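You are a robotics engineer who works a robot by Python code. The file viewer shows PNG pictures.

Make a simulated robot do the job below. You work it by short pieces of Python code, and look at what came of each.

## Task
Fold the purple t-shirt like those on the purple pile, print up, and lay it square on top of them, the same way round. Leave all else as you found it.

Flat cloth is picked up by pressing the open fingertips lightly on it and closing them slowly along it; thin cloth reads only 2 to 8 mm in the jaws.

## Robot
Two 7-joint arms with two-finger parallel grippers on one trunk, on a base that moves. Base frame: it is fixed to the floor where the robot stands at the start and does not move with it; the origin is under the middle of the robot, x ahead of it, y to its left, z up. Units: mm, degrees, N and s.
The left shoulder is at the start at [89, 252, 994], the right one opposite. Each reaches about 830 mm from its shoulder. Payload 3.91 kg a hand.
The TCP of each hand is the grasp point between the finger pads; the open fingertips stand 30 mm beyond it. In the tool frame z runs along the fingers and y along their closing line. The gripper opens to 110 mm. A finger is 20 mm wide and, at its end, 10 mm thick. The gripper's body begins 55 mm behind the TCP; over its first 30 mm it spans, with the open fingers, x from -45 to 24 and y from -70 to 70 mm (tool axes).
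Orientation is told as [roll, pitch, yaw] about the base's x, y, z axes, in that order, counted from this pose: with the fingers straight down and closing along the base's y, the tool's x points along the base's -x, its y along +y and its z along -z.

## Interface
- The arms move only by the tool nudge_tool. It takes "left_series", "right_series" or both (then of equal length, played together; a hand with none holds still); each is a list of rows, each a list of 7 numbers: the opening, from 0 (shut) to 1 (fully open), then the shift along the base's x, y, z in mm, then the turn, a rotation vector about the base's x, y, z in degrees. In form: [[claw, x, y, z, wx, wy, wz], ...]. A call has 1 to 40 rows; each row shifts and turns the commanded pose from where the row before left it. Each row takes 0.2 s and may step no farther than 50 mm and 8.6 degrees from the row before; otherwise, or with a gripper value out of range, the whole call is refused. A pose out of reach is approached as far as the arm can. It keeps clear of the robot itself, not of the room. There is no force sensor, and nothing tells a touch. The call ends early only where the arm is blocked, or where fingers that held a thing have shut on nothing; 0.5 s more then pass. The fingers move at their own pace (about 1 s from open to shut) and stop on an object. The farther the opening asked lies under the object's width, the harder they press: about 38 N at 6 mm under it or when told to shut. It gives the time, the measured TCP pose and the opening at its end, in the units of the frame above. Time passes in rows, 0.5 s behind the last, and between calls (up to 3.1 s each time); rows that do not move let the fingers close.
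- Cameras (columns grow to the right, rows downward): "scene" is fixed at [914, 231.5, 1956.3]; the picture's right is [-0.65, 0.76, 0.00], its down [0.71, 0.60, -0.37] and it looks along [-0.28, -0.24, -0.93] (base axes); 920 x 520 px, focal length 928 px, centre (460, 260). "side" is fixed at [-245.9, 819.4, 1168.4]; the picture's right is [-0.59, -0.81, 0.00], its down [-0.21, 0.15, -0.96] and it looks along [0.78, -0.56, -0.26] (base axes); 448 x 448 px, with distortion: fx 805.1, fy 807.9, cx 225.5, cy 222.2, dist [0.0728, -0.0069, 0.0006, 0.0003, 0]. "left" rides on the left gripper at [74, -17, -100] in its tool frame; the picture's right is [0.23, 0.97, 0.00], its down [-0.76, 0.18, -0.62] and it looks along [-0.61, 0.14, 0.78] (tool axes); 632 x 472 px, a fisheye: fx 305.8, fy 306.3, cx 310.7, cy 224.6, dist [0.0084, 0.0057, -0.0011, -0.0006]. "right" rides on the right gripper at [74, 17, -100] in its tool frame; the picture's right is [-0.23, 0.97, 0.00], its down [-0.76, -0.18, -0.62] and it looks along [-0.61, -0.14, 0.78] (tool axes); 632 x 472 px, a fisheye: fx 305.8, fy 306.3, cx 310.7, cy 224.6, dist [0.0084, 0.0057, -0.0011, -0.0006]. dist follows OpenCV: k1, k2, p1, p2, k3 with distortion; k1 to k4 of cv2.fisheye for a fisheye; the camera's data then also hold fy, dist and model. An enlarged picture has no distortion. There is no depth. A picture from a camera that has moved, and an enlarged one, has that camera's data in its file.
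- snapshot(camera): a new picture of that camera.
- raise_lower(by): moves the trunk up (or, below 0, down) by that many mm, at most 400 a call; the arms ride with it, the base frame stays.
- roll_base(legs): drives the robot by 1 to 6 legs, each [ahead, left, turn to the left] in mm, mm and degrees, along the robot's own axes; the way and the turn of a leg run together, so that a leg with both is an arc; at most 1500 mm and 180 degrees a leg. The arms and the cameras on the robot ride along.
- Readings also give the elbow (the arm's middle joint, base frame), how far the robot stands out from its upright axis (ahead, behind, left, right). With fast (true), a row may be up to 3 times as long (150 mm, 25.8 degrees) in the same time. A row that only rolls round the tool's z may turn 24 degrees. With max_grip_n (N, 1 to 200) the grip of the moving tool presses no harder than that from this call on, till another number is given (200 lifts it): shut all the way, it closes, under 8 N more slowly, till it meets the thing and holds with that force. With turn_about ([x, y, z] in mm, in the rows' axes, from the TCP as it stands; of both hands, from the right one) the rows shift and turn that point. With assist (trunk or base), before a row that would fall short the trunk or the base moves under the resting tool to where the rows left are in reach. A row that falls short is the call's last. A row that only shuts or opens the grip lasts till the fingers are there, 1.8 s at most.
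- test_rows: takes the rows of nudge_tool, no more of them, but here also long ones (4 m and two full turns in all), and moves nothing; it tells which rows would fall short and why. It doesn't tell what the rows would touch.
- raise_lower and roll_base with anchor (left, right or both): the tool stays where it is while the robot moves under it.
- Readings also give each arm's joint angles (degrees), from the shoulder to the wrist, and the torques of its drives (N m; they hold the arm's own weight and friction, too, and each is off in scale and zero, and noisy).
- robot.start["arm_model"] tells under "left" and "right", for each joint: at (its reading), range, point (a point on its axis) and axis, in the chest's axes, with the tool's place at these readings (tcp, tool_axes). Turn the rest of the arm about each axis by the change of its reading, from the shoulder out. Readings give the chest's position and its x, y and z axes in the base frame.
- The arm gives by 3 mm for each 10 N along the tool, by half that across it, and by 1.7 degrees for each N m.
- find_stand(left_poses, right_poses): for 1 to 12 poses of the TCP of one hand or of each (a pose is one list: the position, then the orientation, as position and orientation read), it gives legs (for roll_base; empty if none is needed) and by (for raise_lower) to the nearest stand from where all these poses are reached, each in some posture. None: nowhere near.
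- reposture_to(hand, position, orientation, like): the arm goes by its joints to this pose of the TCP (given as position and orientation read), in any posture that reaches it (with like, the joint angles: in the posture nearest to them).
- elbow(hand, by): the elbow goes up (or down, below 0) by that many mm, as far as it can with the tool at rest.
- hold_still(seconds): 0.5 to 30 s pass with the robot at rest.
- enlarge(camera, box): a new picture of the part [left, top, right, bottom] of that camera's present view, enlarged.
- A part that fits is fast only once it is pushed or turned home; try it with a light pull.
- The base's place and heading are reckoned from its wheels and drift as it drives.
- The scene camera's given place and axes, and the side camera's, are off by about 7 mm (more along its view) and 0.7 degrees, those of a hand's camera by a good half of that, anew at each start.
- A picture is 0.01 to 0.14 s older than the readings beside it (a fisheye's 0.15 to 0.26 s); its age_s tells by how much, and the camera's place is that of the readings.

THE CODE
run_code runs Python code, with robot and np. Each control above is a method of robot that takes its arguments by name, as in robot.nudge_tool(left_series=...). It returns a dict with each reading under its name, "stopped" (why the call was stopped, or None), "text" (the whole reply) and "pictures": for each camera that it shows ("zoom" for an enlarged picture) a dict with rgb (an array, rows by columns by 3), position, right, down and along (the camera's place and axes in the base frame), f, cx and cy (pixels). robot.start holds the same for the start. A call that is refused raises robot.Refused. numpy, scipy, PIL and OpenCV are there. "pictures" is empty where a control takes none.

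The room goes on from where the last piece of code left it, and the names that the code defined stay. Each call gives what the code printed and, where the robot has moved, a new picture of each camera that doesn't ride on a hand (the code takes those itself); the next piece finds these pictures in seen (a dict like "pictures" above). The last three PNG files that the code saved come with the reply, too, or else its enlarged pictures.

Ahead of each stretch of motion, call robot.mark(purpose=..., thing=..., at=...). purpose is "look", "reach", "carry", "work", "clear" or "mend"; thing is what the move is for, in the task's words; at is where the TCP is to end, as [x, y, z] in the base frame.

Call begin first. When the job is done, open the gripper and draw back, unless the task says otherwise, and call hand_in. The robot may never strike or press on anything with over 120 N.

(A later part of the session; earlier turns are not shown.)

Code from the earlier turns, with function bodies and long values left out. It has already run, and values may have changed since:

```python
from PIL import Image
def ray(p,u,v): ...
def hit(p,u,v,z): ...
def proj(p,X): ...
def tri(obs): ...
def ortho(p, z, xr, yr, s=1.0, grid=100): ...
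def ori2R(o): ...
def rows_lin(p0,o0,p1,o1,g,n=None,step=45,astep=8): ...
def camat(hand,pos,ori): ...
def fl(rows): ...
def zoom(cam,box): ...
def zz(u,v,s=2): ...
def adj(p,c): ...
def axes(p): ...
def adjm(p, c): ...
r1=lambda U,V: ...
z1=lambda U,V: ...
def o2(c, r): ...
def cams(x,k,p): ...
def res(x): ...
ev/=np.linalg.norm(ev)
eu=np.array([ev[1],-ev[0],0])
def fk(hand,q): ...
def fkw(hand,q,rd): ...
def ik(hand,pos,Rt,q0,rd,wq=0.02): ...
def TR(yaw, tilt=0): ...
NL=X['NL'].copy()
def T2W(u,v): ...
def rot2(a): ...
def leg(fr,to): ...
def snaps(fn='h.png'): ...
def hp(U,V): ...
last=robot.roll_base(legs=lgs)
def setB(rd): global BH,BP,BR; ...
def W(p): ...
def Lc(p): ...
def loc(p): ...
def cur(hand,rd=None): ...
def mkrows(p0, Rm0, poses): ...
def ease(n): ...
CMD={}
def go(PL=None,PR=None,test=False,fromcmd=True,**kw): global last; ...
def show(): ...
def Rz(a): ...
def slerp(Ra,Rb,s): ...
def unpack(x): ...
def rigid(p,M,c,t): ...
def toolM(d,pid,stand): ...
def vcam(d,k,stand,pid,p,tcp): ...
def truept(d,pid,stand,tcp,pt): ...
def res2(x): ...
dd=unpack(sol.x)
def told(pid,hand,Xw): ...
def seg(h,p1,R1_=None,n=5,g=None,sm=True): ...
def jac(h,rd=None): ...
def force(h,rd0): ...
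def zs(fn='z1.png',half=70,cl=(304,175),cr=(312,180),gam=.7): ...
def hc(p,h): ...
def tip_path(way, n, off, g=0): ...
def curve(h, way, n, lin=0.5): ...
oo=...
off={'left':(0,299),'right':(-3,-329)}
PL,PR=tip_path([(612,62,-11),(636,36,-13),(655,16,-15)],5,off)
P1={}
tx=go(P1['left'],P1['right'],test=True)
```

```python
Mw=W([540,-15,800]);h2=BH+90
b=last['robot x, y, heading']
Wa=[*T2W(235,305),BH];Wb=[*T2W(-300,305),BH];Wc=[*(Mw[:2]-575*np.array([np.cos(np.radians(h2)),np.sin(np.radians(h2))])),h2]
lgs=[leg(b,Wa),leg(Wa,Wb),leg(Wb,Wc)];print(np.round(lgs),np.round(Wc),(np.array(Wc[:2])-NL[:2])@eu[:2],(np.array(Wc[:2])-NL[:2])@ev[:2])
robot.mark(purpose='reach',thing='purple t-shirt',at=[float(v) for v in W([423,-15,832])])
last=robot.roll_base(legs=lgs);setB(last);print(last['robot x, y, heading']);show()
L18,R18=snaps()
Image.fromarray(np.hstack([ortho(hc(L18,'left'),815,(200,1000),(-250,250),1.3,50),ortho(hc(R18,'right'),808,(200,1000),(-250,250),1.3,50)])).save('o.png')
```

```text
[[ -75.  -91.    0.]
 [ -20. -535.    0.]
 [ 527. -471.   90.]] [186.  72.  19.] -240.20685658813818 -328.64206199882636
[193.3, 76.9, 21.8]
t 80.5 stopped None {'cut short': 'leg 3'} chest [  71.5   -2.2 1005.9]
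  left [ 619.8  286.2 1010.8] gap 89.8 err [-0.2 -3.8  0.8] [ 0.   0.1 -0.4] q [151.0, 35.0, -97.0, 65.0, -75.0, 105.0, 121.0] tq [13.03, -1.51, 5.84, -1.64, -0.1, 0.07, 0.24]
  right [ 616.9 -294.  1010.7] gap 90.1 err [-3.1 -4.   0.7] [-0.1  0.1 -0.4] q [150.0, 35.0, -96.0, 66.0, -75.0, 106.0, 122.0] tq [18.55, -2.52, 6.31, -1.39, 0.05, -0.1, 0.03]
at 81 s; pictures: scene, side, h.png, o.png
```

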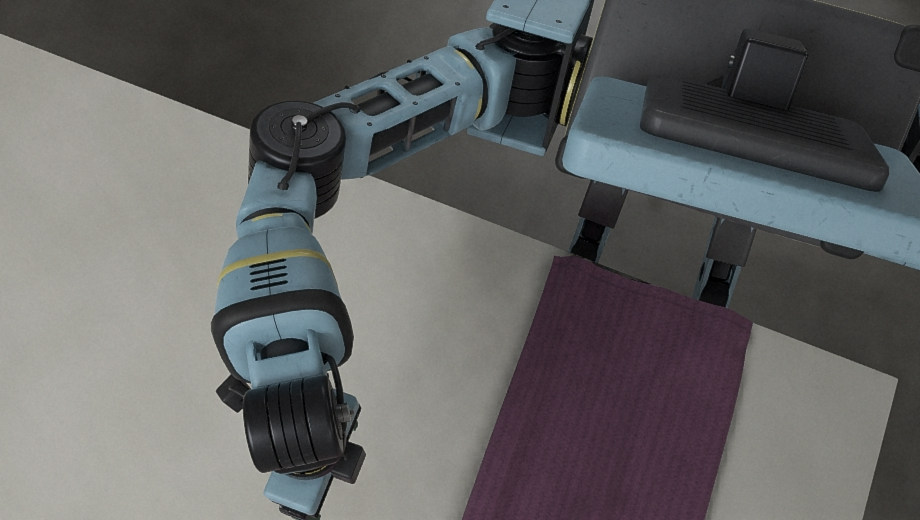

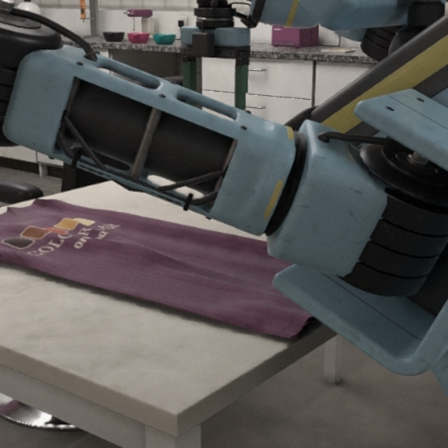

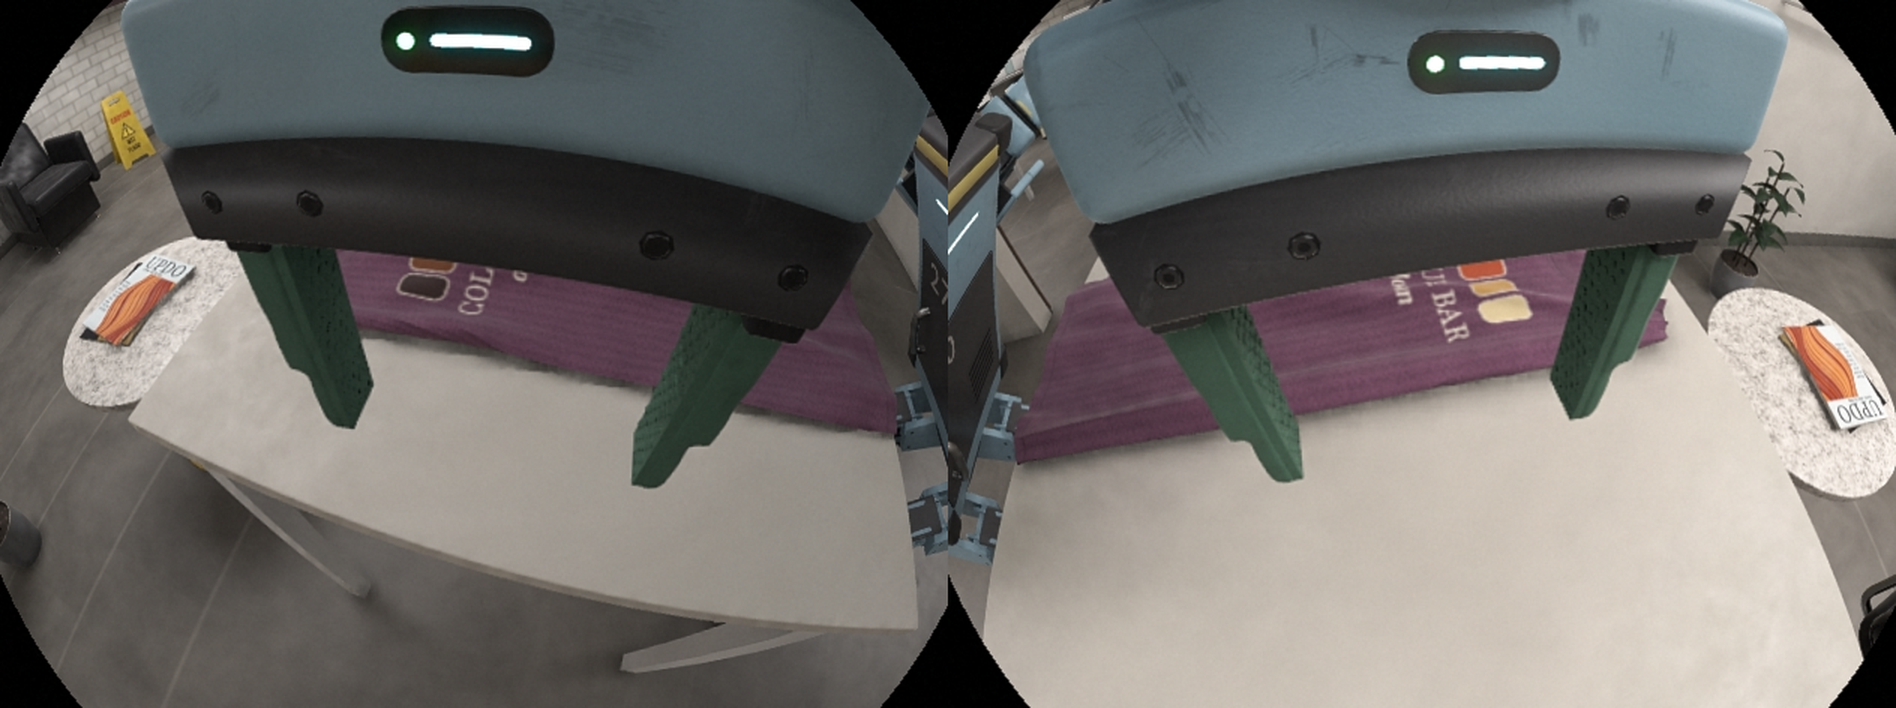

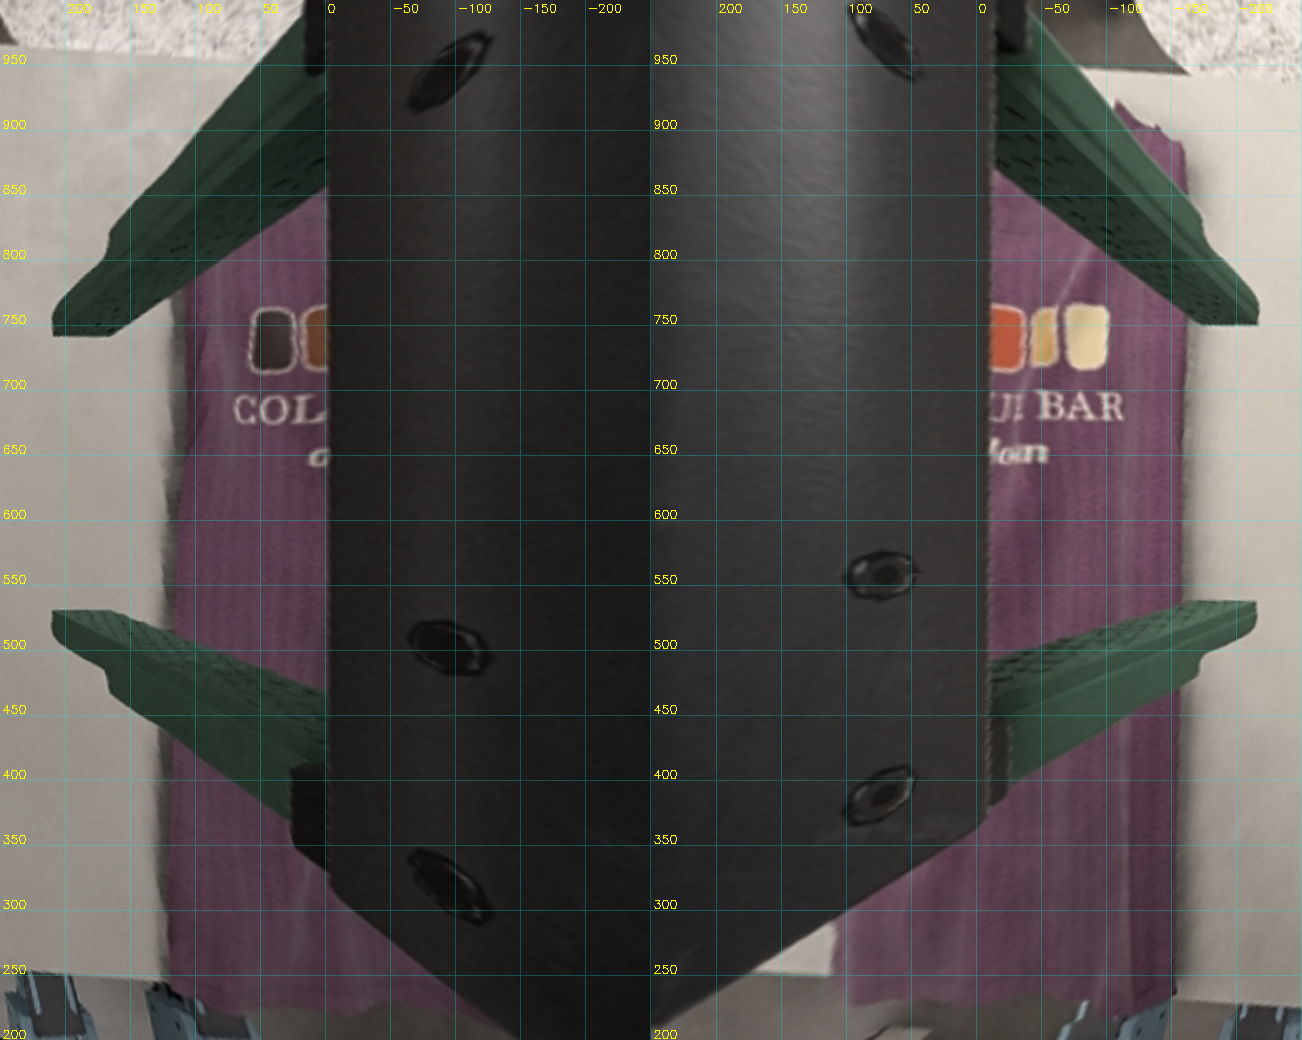

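```python
for h in('left','right'): CMD[h]=cur(h)
G2=0.82
PL=seg('left',[569,93,905],TR(-91.2),n=9,g=G2);PR=seg('right',[564,-138,900],TR(88.8),n=9,g=G2)
tx=go(PL,PR,test=True);print(tx)
if tx.startswith('every'):
    go(PL,PR);L19,R19=snaps()
    Image.fromarray(np.hstack([ortho(hc(L19,'left'),813,(200,1000),(-100,200),1.4,50),ortho(hc(R19,'right'),807,(200,1000),(-250,50),1.4,50)])).save('o.png')
```

```text
every row is in reach
t 82.7 stopped None {"left joints allow a turn about the tool's z of": [320.0, -20.0], "right joints allow a turn about the tool's z of": [20.0, -320.0]} chest [  71.7   -2.5 1006.4]
  left [568.9  92.  905.1] gap 89.8 err [-0.1 -1.   0.1] [ 0.1 -0.1 -0. ] q [142.0, 22.0, -97.0, 84.0, -75.0, 91.0, 150.0] tq [12.78, 0.54, 6.91, -1.98, -0.07, 0.01, 0.2]
  right [ 563.9 -137.6  899.3] gap 90.1 err [-0.1  0.4 -0.7] [-0.2  0.2  0.3] q [142.0, 28.0, -96.0, 88.0, -76.0, 92.0, 150.0] tq [18.08, -0.22, 7.31, -1.95, 0.06, -0.15, -0.04]
at 83 s; pictures: scene, side, h.png, o.png
```

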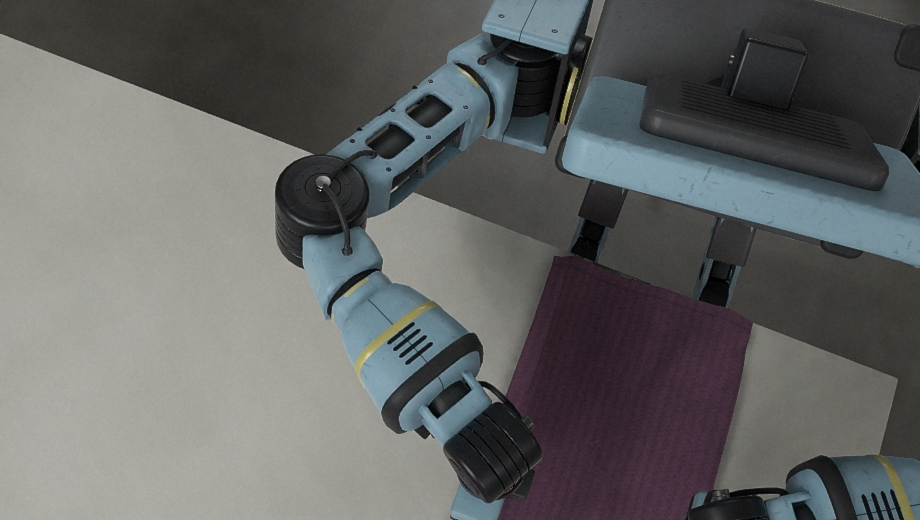

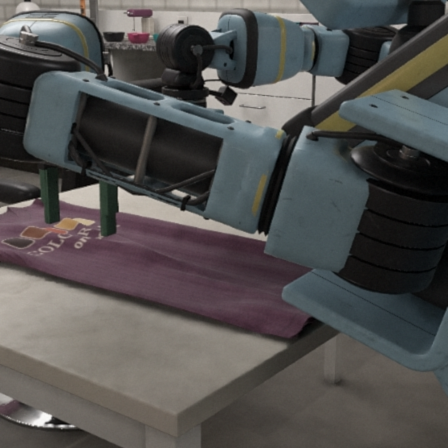

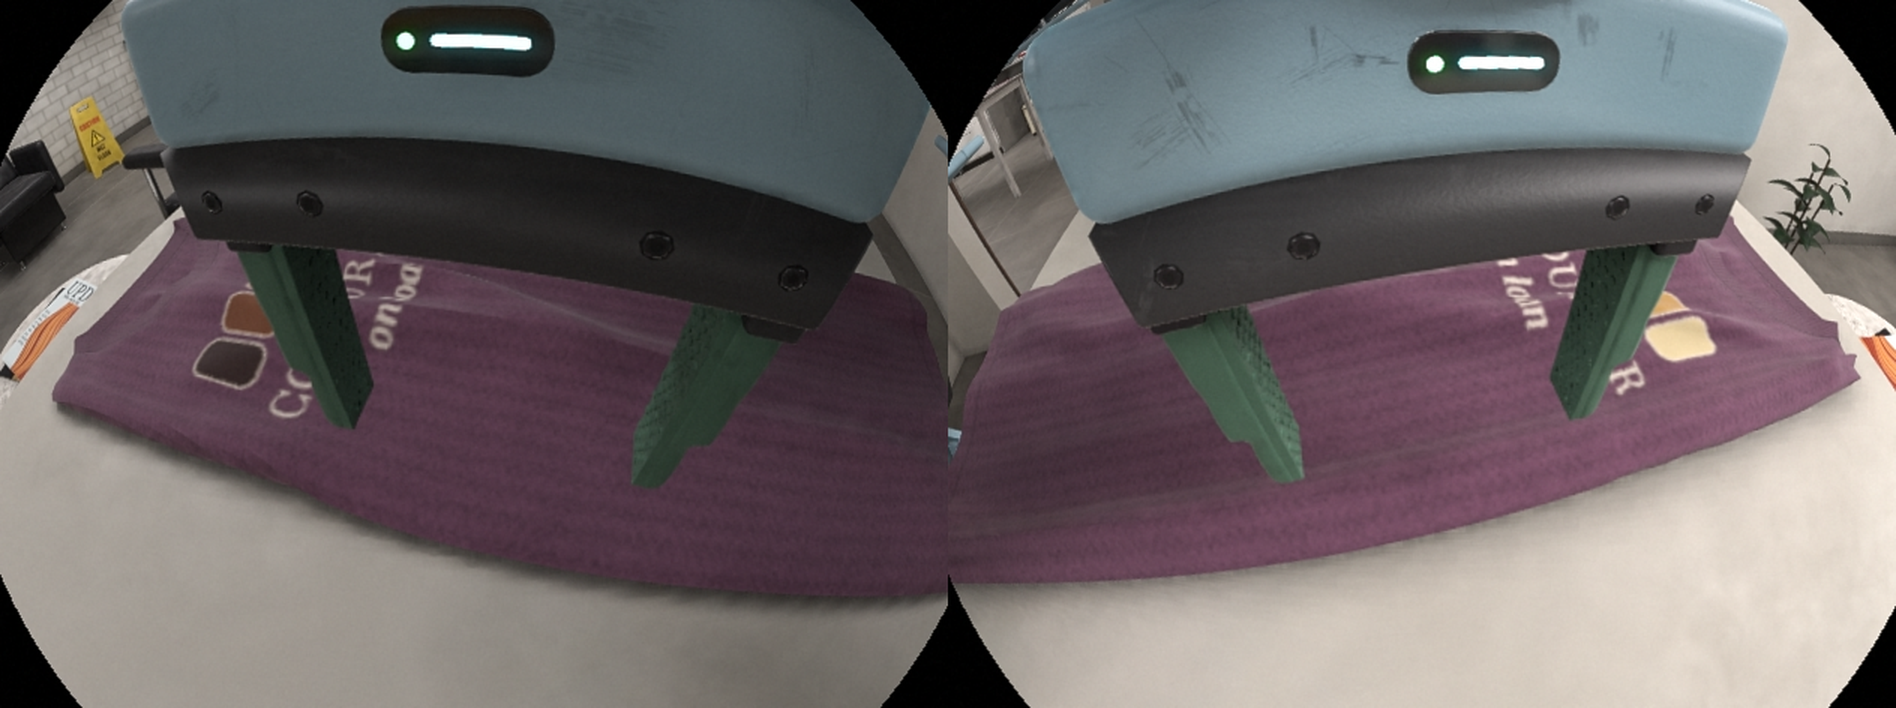

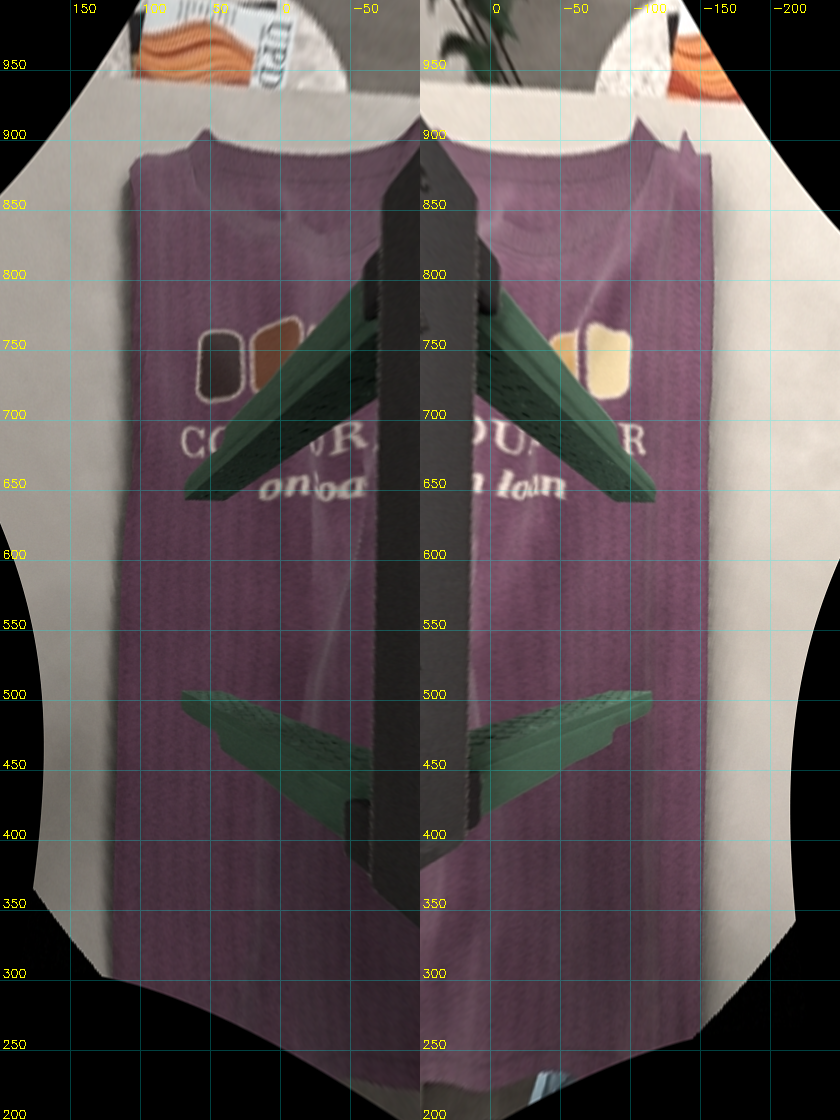

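```python
go(seg('left',[569,94,832],n=6,g=G2),seg('right',[564,-138,826],n=6,g=G2))
el=cur('left')[0][2]-832;er=cur('right')[0][2]-826;print(el,er)
L20,R20=snaps('h0.png')
if 3<el<9 and 3<er<9:
    gs=list(np.linspace(G2,0,13)[1:])+[0]
    go([(g,*CMD['left']) for g in gs],[(g,*CMD['right']) for g in gs])
    L21,R21=snaps();_=zs()
```

```text
t 84.4 stopped None {"left joints allow a turn about the tool's z of": [320.0, -20.0], "right joints allow a turn about the tool's z of": [20.0, -320.0]} chest [  71.    -2.7 1004.8]
  left [569.4  93.6 837.1] gap 89.8 err [ 0.4 -0.4  5.1] [-0.2  0.   0.1] q [137.0, 23.0, -100.0, 87.0, -80.0, 85.0, 151.0] tq [9.6, 0.12, 4.51, -0.41, 0.07, 0.04, 0.24]
  right [ 564.8 -138.3  830.8] gap 89.8 err [ 0.8 -0.3  4.8] [0.  0.1 0.2] q [137.0, 29.0, -100.0, 91.0, -81.0, 85.0, 151.0] tq [14.3, -0.26, 4.99, -0.34, 0.04, -0.43, 0.06]
5.100000000000023 4.7999999999999545
t 93.9 stopped None {"left joints allow a turn about the tool's z of": [320.0, -20.0], "right joints allow a turn about the tool's z of": [20.0, -320.0]} chest [  71.9   -2.3 1001.3]
  left [569.1  93.2 837.4] gap 8.2 err [ 0.1 -0.8  5.4] [-0.3 -0.1 -0.2] q [138.0, 23.0, -100.0, 87.0, -79.0, 85.0, 151.0] tq [9.96, 0.29, 4.5, -1.39, -0.28, -0.06, 0.3]
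  right [ 564.3 -137.9  830.8] gap 7.8 err [0.3 0.1 4.8] [ 0.3 -0.3  0.1] q [137.0, 29.0, -100.0, 91.0, -81.0, 85.0, 152.0] tq [14.19, 0.0, 4.51, -0.76, -0.05, 0.23, -0.04]
at 94 s; pictures: scene, side, h0.png, h.png, z1.png
```

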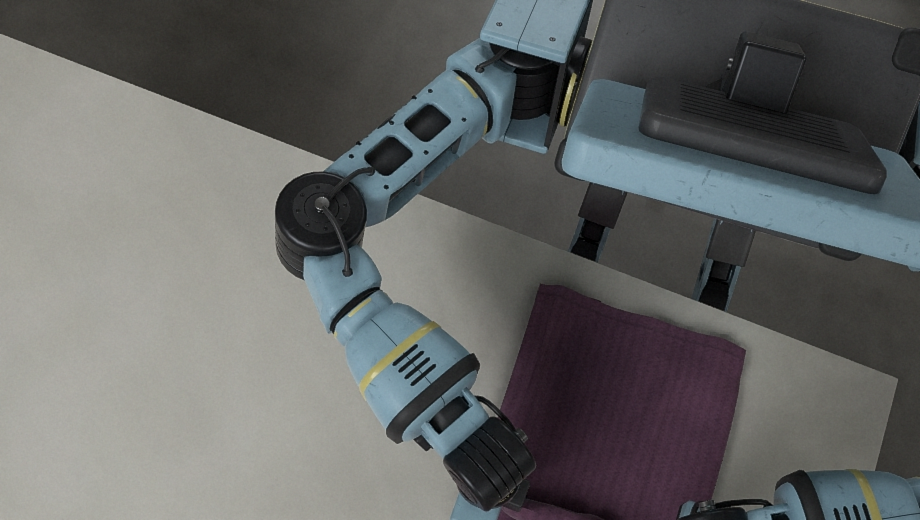

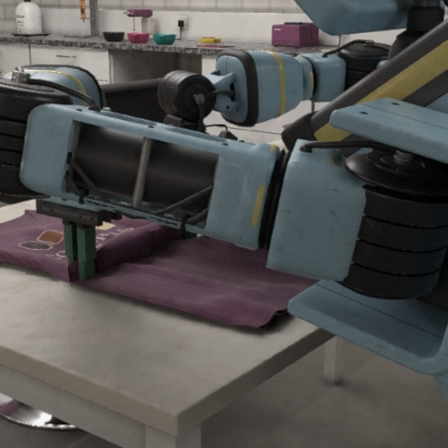

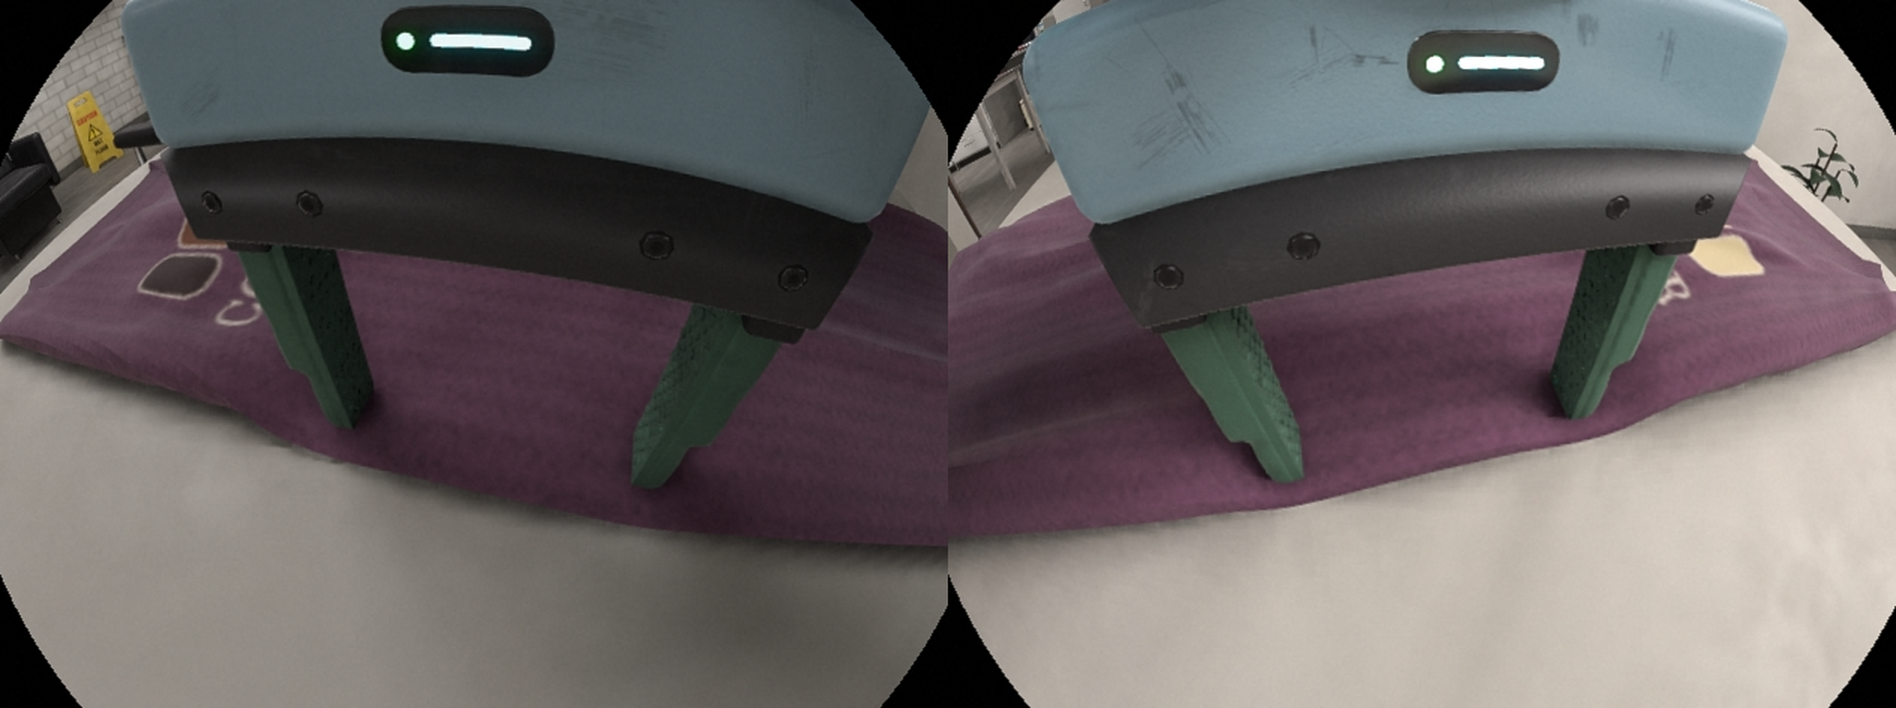

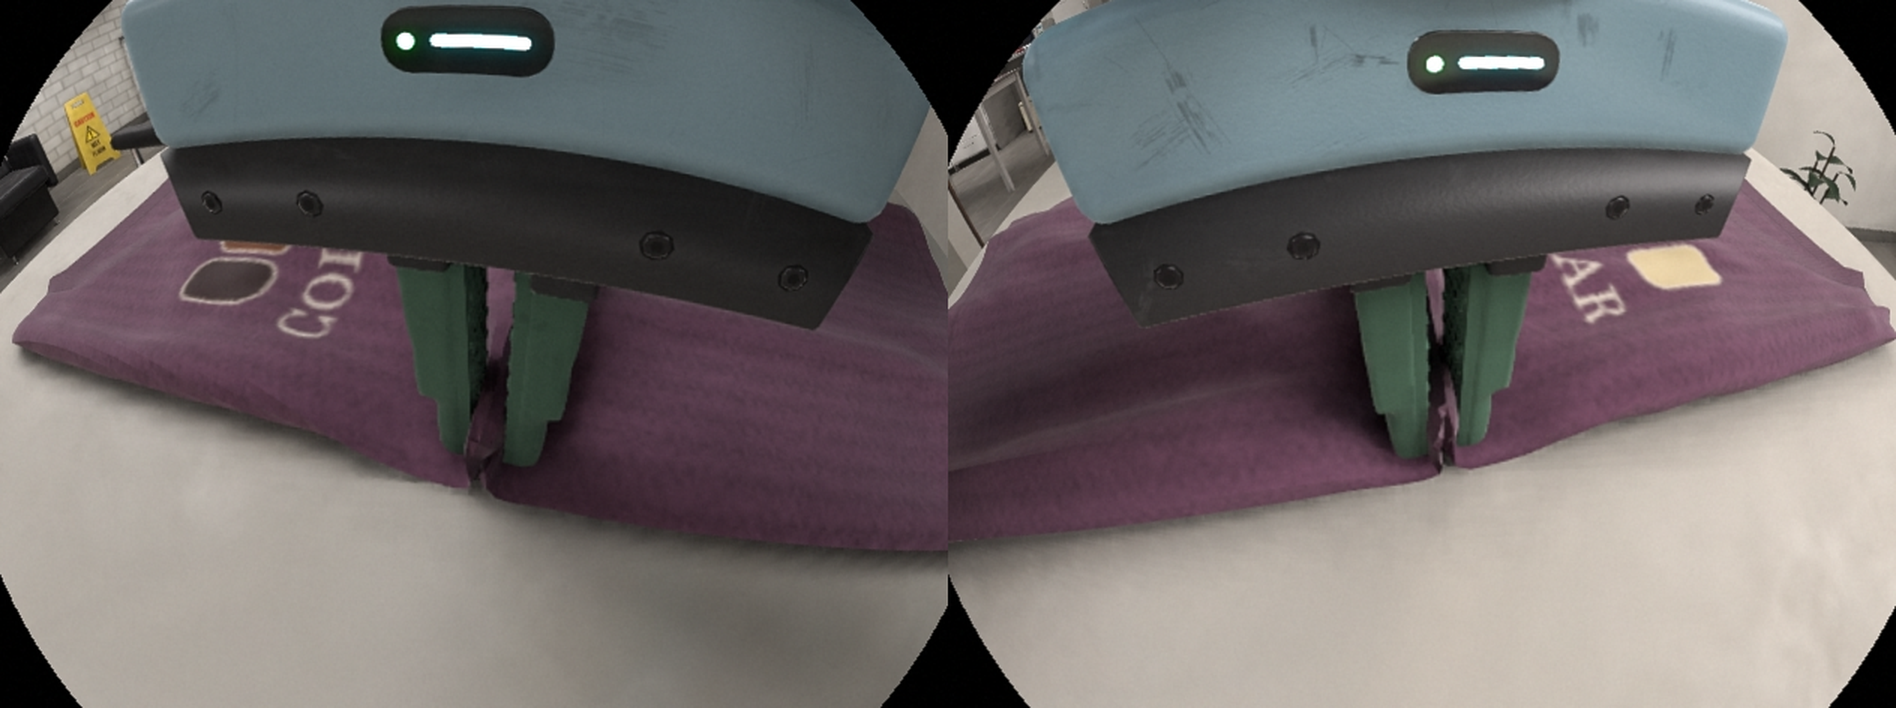

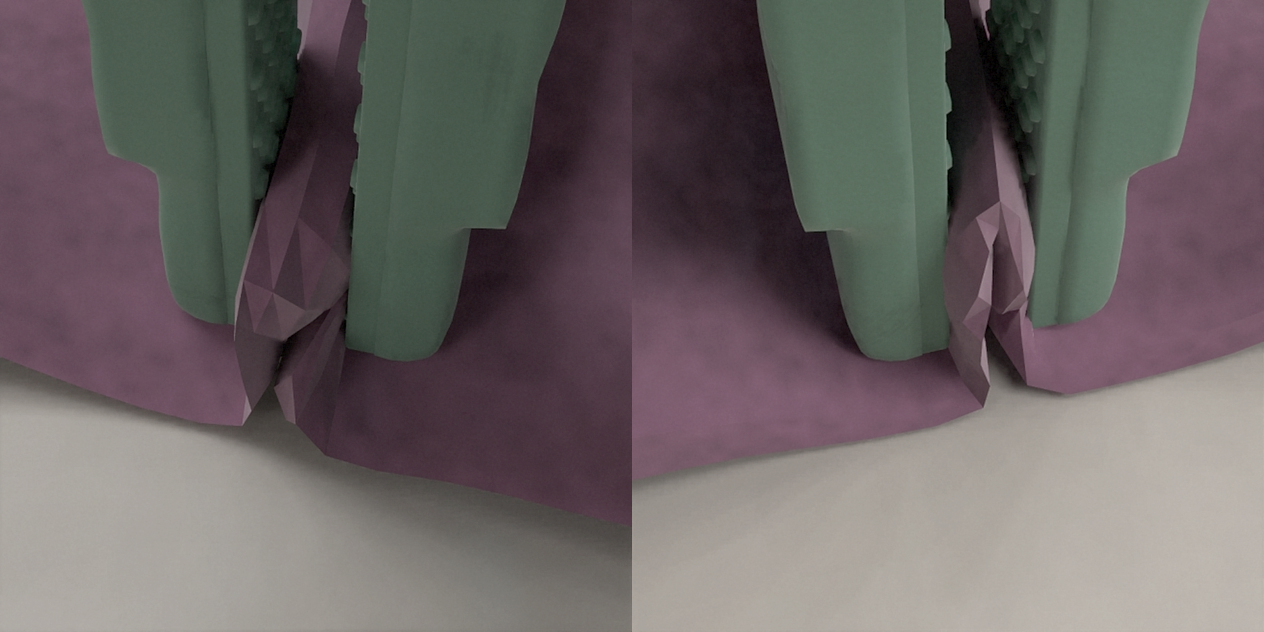

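```python
def TRs(yaw,tilt,az): return Rz(az)@TR(yaw,tilt)
robot.mark(purpose='work',thing='purple t-shirt',at=W([580,95,1250]).tolist())
PL=seg('left',[580,95,1060],TRs(-90,12,-1.2),n=14,g=0);PR=seg('right',[575,-139,1054],TRs(90,12,-1.2),n=14,g=0)
tx=go(PL,PR,test=True);print(tx)
if tx.startswith('every'):
    go(PL,PR);L22,R22=snaps();a,b=zs(half=110,cl=(300,150),cr=(315,150))
```

```text
every row is in reach
t 97.2 stopped None {"left joints allow a turn about the tool's z of": [320.0, -30.0], "right joints allow a turn about the tool's z of": [30.0, -320.0]} chest [  73.1   -2.8 1000.7]
  left [ 580.2   94.8 1060.1] gap 8.2 err [ 0.2 -0.2  0.1] [ 0.1  0.2 -0.1] q [157.0, 20.0, -92.0, 76.0, -74.0, 99.0, 146.0] tq [12.67, 0.89, 6.22, -2.83, -0.29, -0.02, 0.26]
  right [ 575.1 -139.3 1054. ] gap 7.8 err [ 0.1 -0.3  0. ] [-0.1  0.1  0.1] q [156.0, 26.0, -91.0, 81.0, -75.0, 99.0, 147.0] tq [17.75, 0.33, 6.64, -2.8, -0.24, -0.36, 0.03]
at 97 s; pictures: scene, side, h.png, z1.png
```

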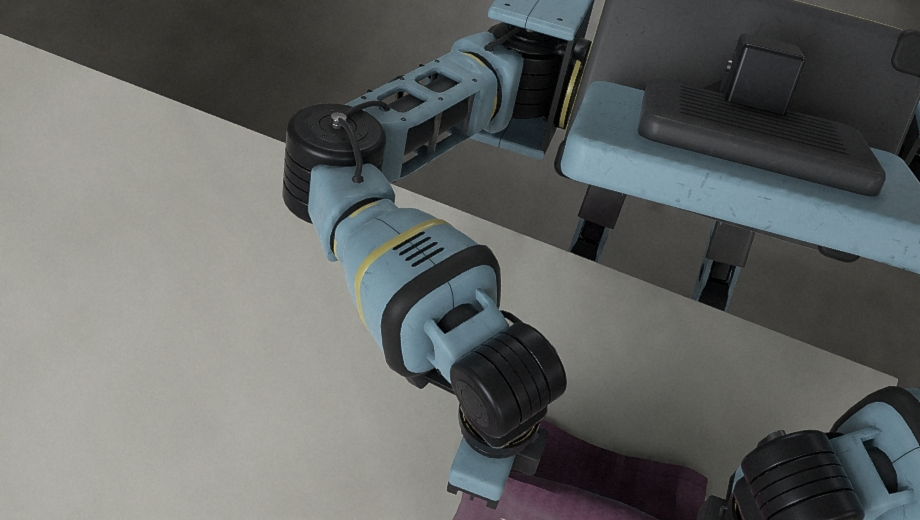

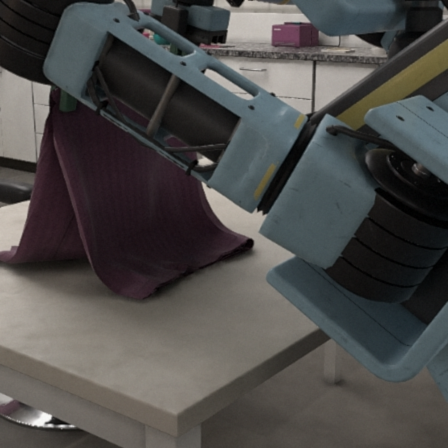

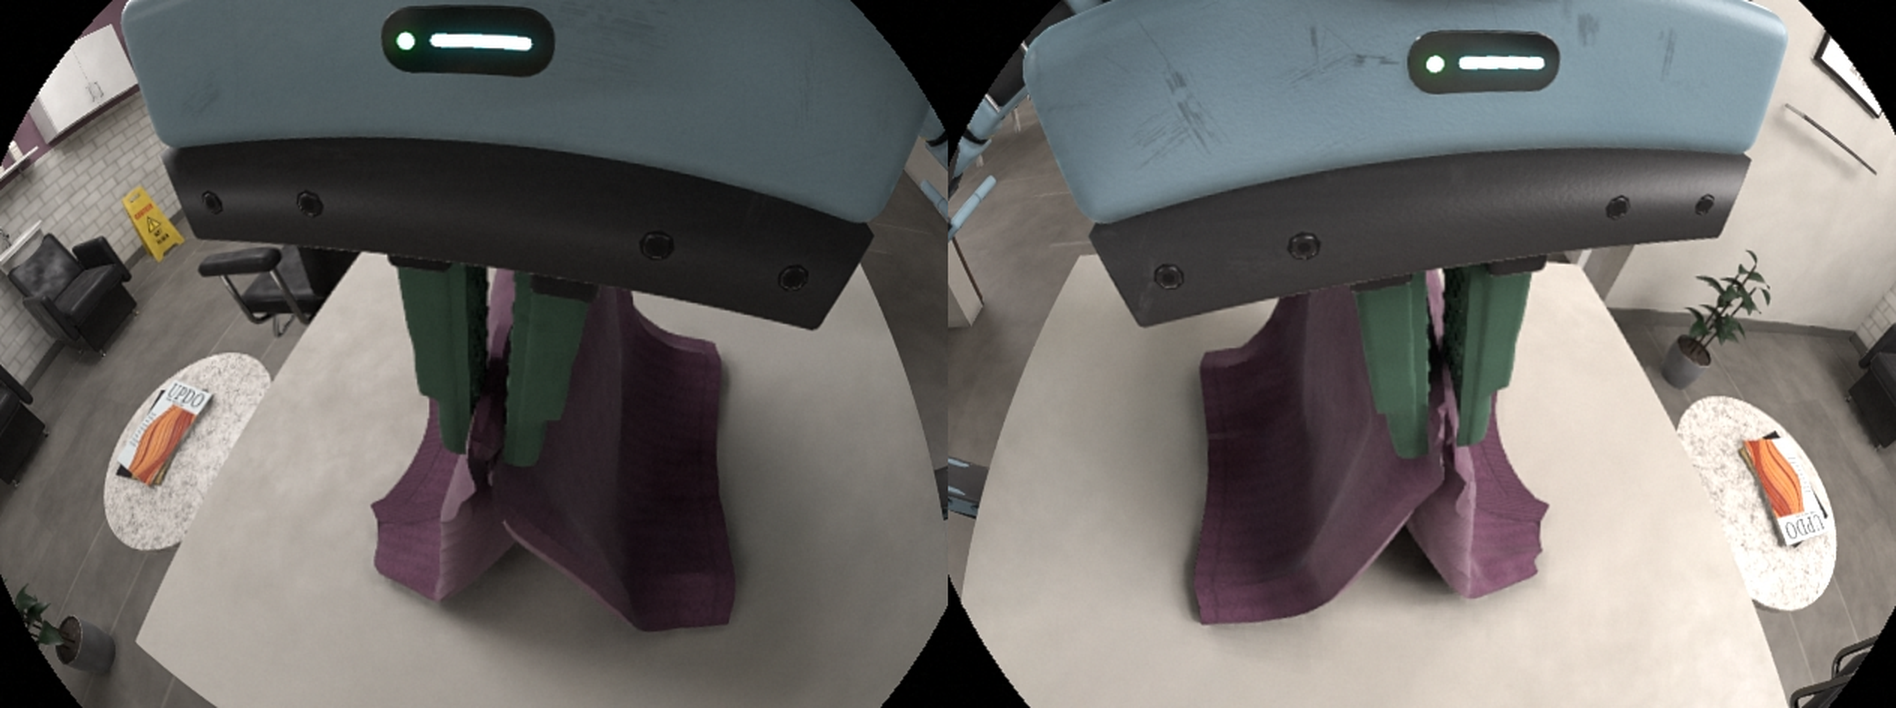

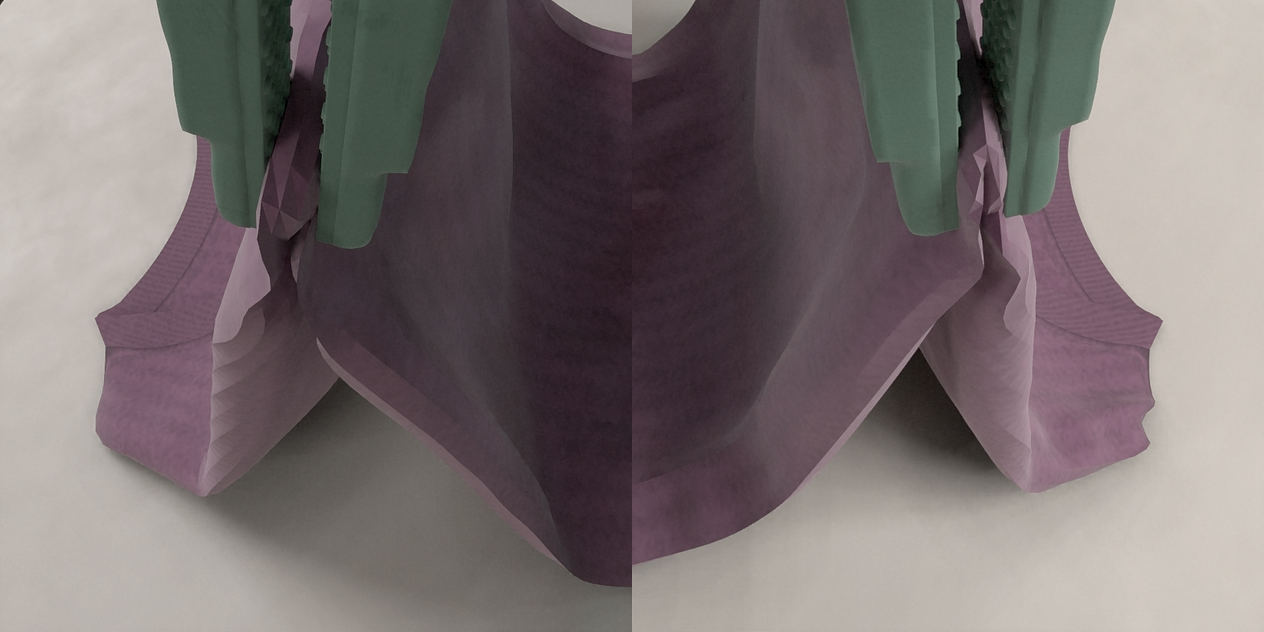

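```python
last=robot.raise_lower(by=185);setB(last)
for h in('left','right'): CMD[h]=(CMD[h][0]+[0,0,185],CMD[h][1])
show();print(last['chest axes'],last['stands out'],last['trunk travel left (down, up)'])
L23,R23=snaps();a,b=zs(half=110,cl=(300,150),cr=(315,150))
z=zoom('side',[0,0,300,300]);Image.fromarray((255*(z['rgb']/255.)**.6).astype(np.uint8)).resize((1100,1100),Image.LANCZOS).save('z2.png')
```

```text
t 100.2 stopped None {} chest [  36.1   -2.2 1178. ]
  left [ 580.4   95.4 1243.8] gap 8.2 err [ 0.4  0.4 -1.2] [ 0.1 -0.1 -0.1] q [139.0, 16.0, -85.0, 65.0, -82.0, 103.0, 140.0] tq [13.56, 0.84, 6.07, -2.03, -0.23, -0.02, 0.26]
  right [ 576.  -138.5 1237.3] gap 7.8 err [ 1.   0.5 -1.7] [-0.2  0.3  0.1] q [137.0, 21.0, -83.0, 70.0, -84.0, 105.0, 142.0] tq [19.07, 0.45, 6.67, -2.0, -0.14, -0.2, -0.06]
[[0.8528, 0.3395, -0.3968], [-0.3699, 0.9291, -0.0002], [0.3686, 0.1469, 0.9179]] [630.0, 280.0, 380.0, 420.0] [-433.0, 81.0]
at 101 s; pictures: scene, side, h.png, z1.png, z2.png
```

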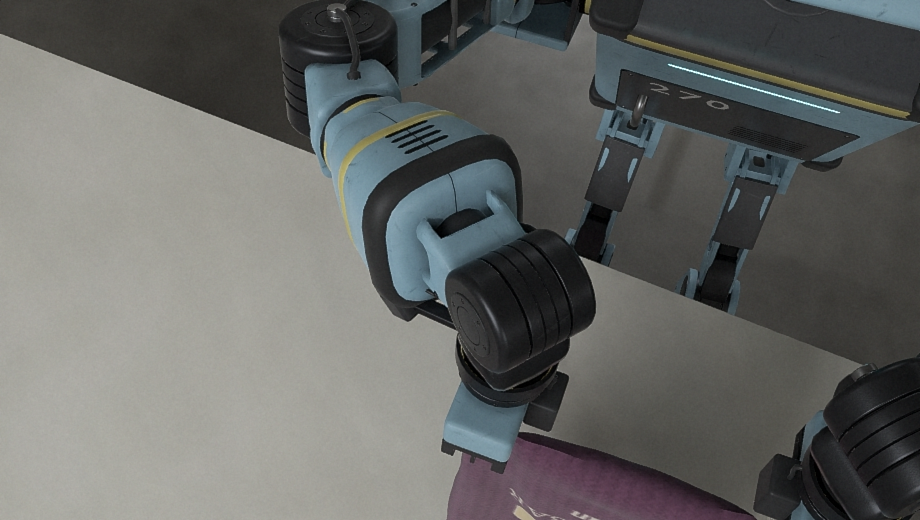

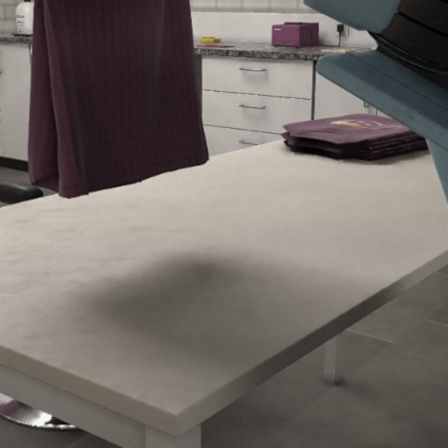

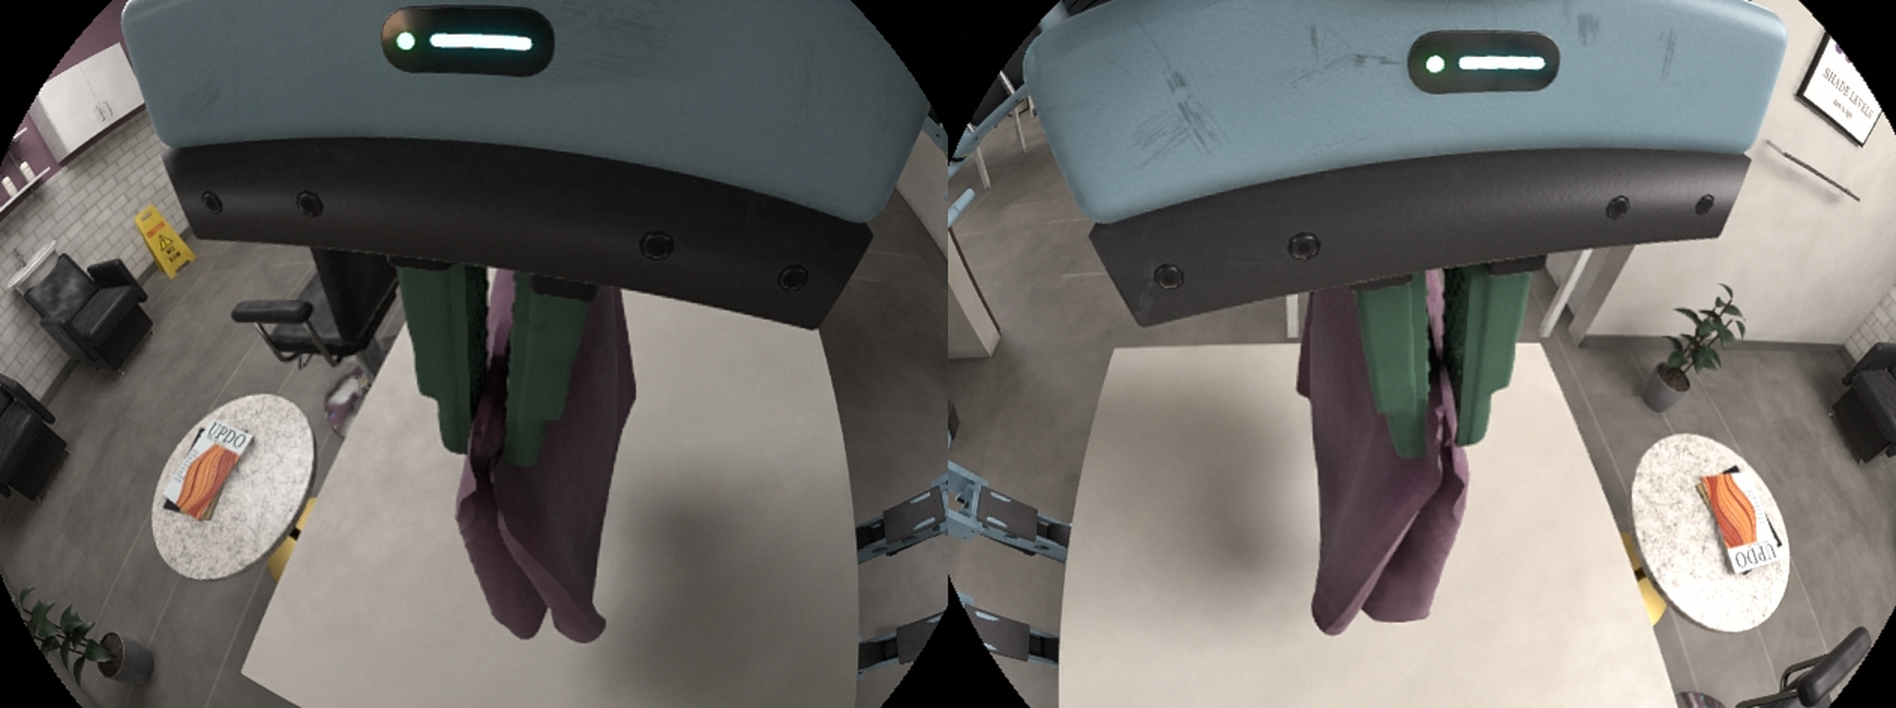

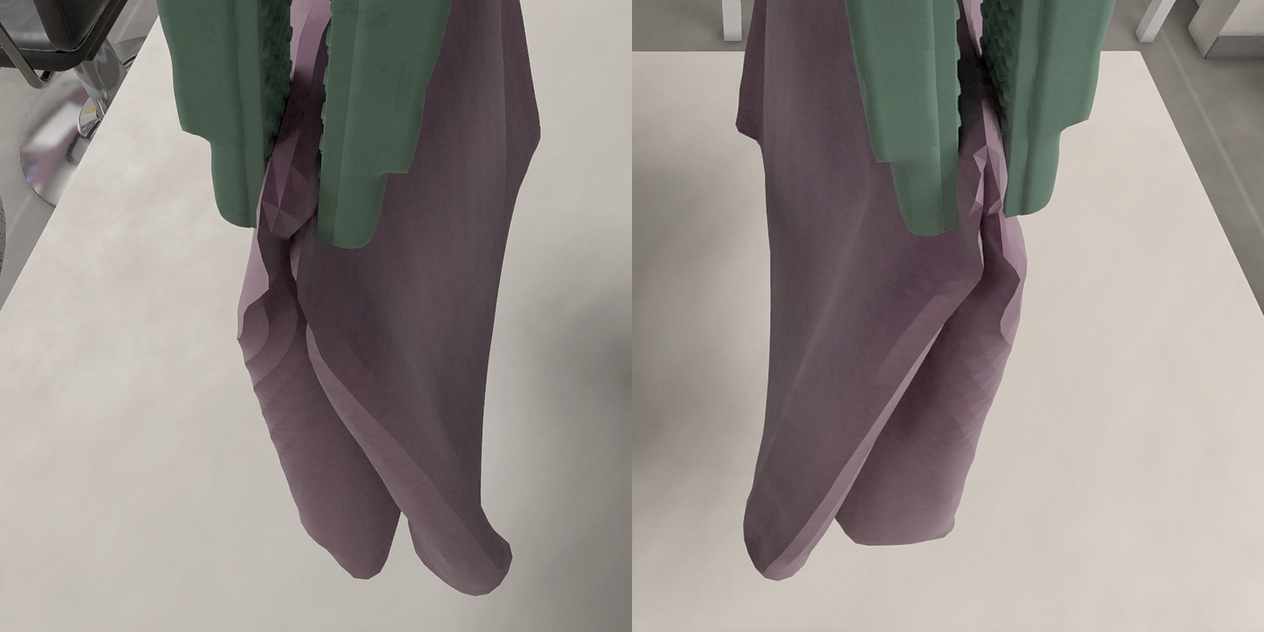

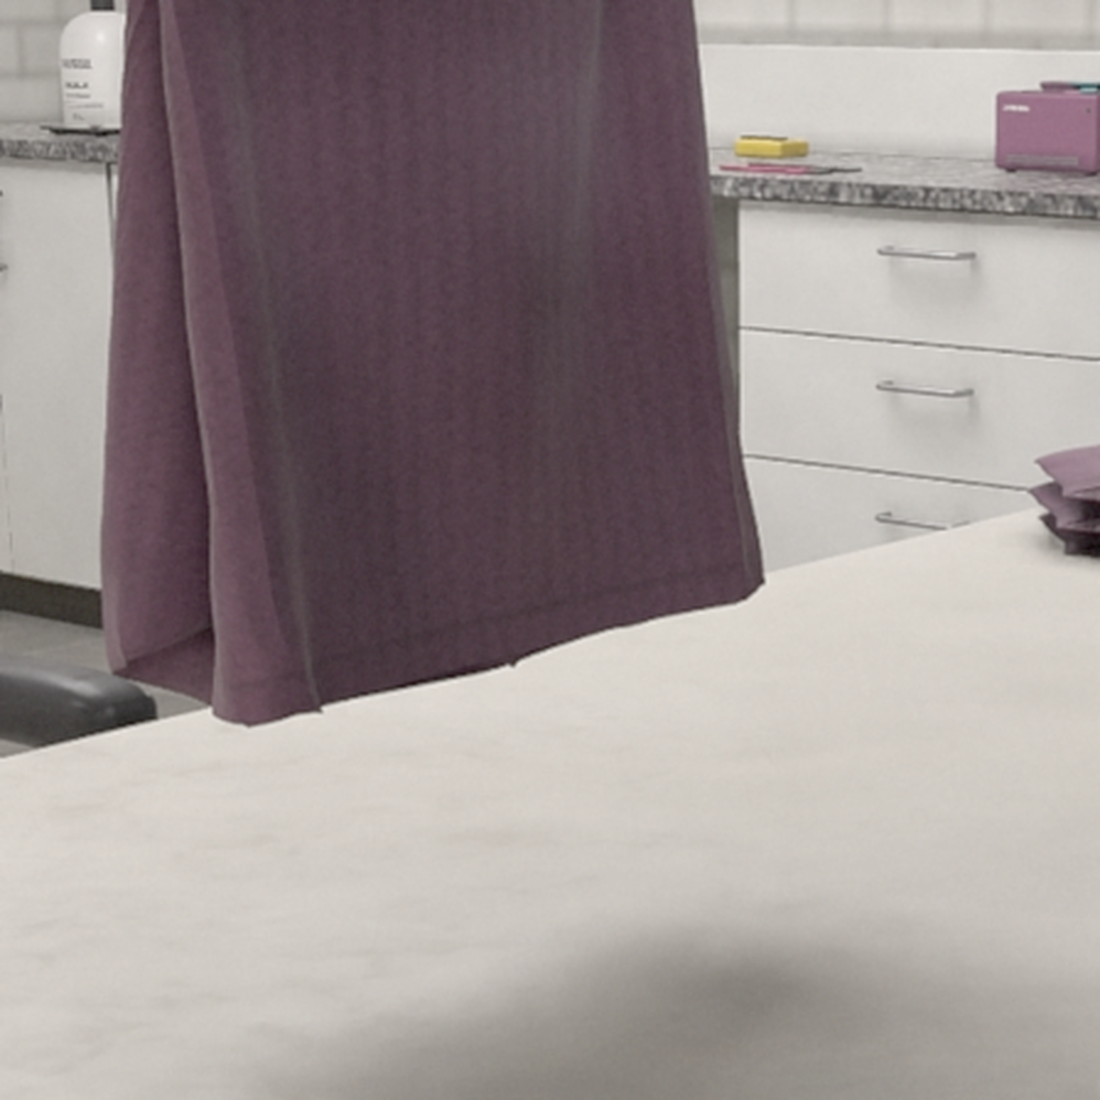

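```python
Xn=dd['X'];NL=Xn['NL'].copy();ev=Xn['NL']-Xn['NR'];ev[2]=0;TL=np.linalg.norm(ev);ev/=TL;eu=np.array([ev[1],-ev[0],0]);th=np.degrees(np.arctan2(eu[1],eu[0]));print(TL,th)
# true base pose now, from table corners seen by the hand cameras
L23c=hc(L23,'left');R23c=hc(R23,'right')
nl=hit(R23c,*hp(1115-948,348),797);flc=hit(R23c,*hp(1541-948,343),797);fl2=hit(L23c,*hp(242,673),803)
print(W(nl).round(),NL.round(),W(flc).round(),W(fl2).round(),(NL+732*eu).round())
b=last['robot x, y, heading'];print('u,v',(np.array(b[:2])-NL[:2])@eu[:2],(np.array(b[:2])-NL[:2])@ev[:2])
pm=(Xn['p1']+Xn['p2'])/2;pa=8.3;pw=np.array([np.cos(np.radians(pa)),np.sin(np.radians(pa)),0]);ps=np.array([pw[1],-pw[0],0])
print('angles',[round(np.degrees(np.arctan2(*(Xn[b_]-Xn[a_])[1::-1])),1) for a_,b_ in(('p1','p2'),('p3','p4'),('p5','p6'),('pns','pfs'))])
Wd=[*T2W(-345,-1580),th+2]
lg=leg(b,Wd);print(lg)
tgt=pm+335*ps-117*pw
robot.mark(purpose='carry',thing='purple t-shirt',at=[float(tgt[0]),float(tgt[1]),905.])
last=robot.roll_base(legs=[lg]);setB(last);print(last['robot x, y, heading']);show()
L24,R24=snaps()
```

```text
1594.9273501747296 16.96185527749086
[310. 460. 797.] [316. 456. 798.] [1014.  690.  797.] [1007.  678.  803.] [1016.  669.  798.]
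u,v -227.86883256250567 -326.6288618055852
angles [np.float64(7.7), np.float64(9.7), np.float64(6.1), np.float64(9.0)]
[-191.6916501646005, -1244.2818395933793, -2.838144722509142]
[449.9, -1169.1, 18.9]
t 112.1 stopped None {} chest [  35.9   -1.2 1178.3]
  left [ 580.1   97.2 1244.8] gap 8.2 err [ 0.1  2.2 -0.2] [ 0.1 -0.2  0.1] q [139.0, 16.0, -85.0, 65.0, -82.0, 103.0, 140.0] tq [13.23, 1.03, 5.99, -1.67, -0.33, -0.18, 0.28]
  right [ 575.7 -136.5 1238.9] gap 7.8 err [ 0.7  2.5 -0.1] [-0.1  0.   0.3] q [137.0, 21.0, -83.0, 71.0, -84.0, 105.0, 142.0] tq [18.96, -0.11, 6.51, -2.14, -0.18, -0.31, 0.0]
at 112 s; pictures: scene, side, h.png
```

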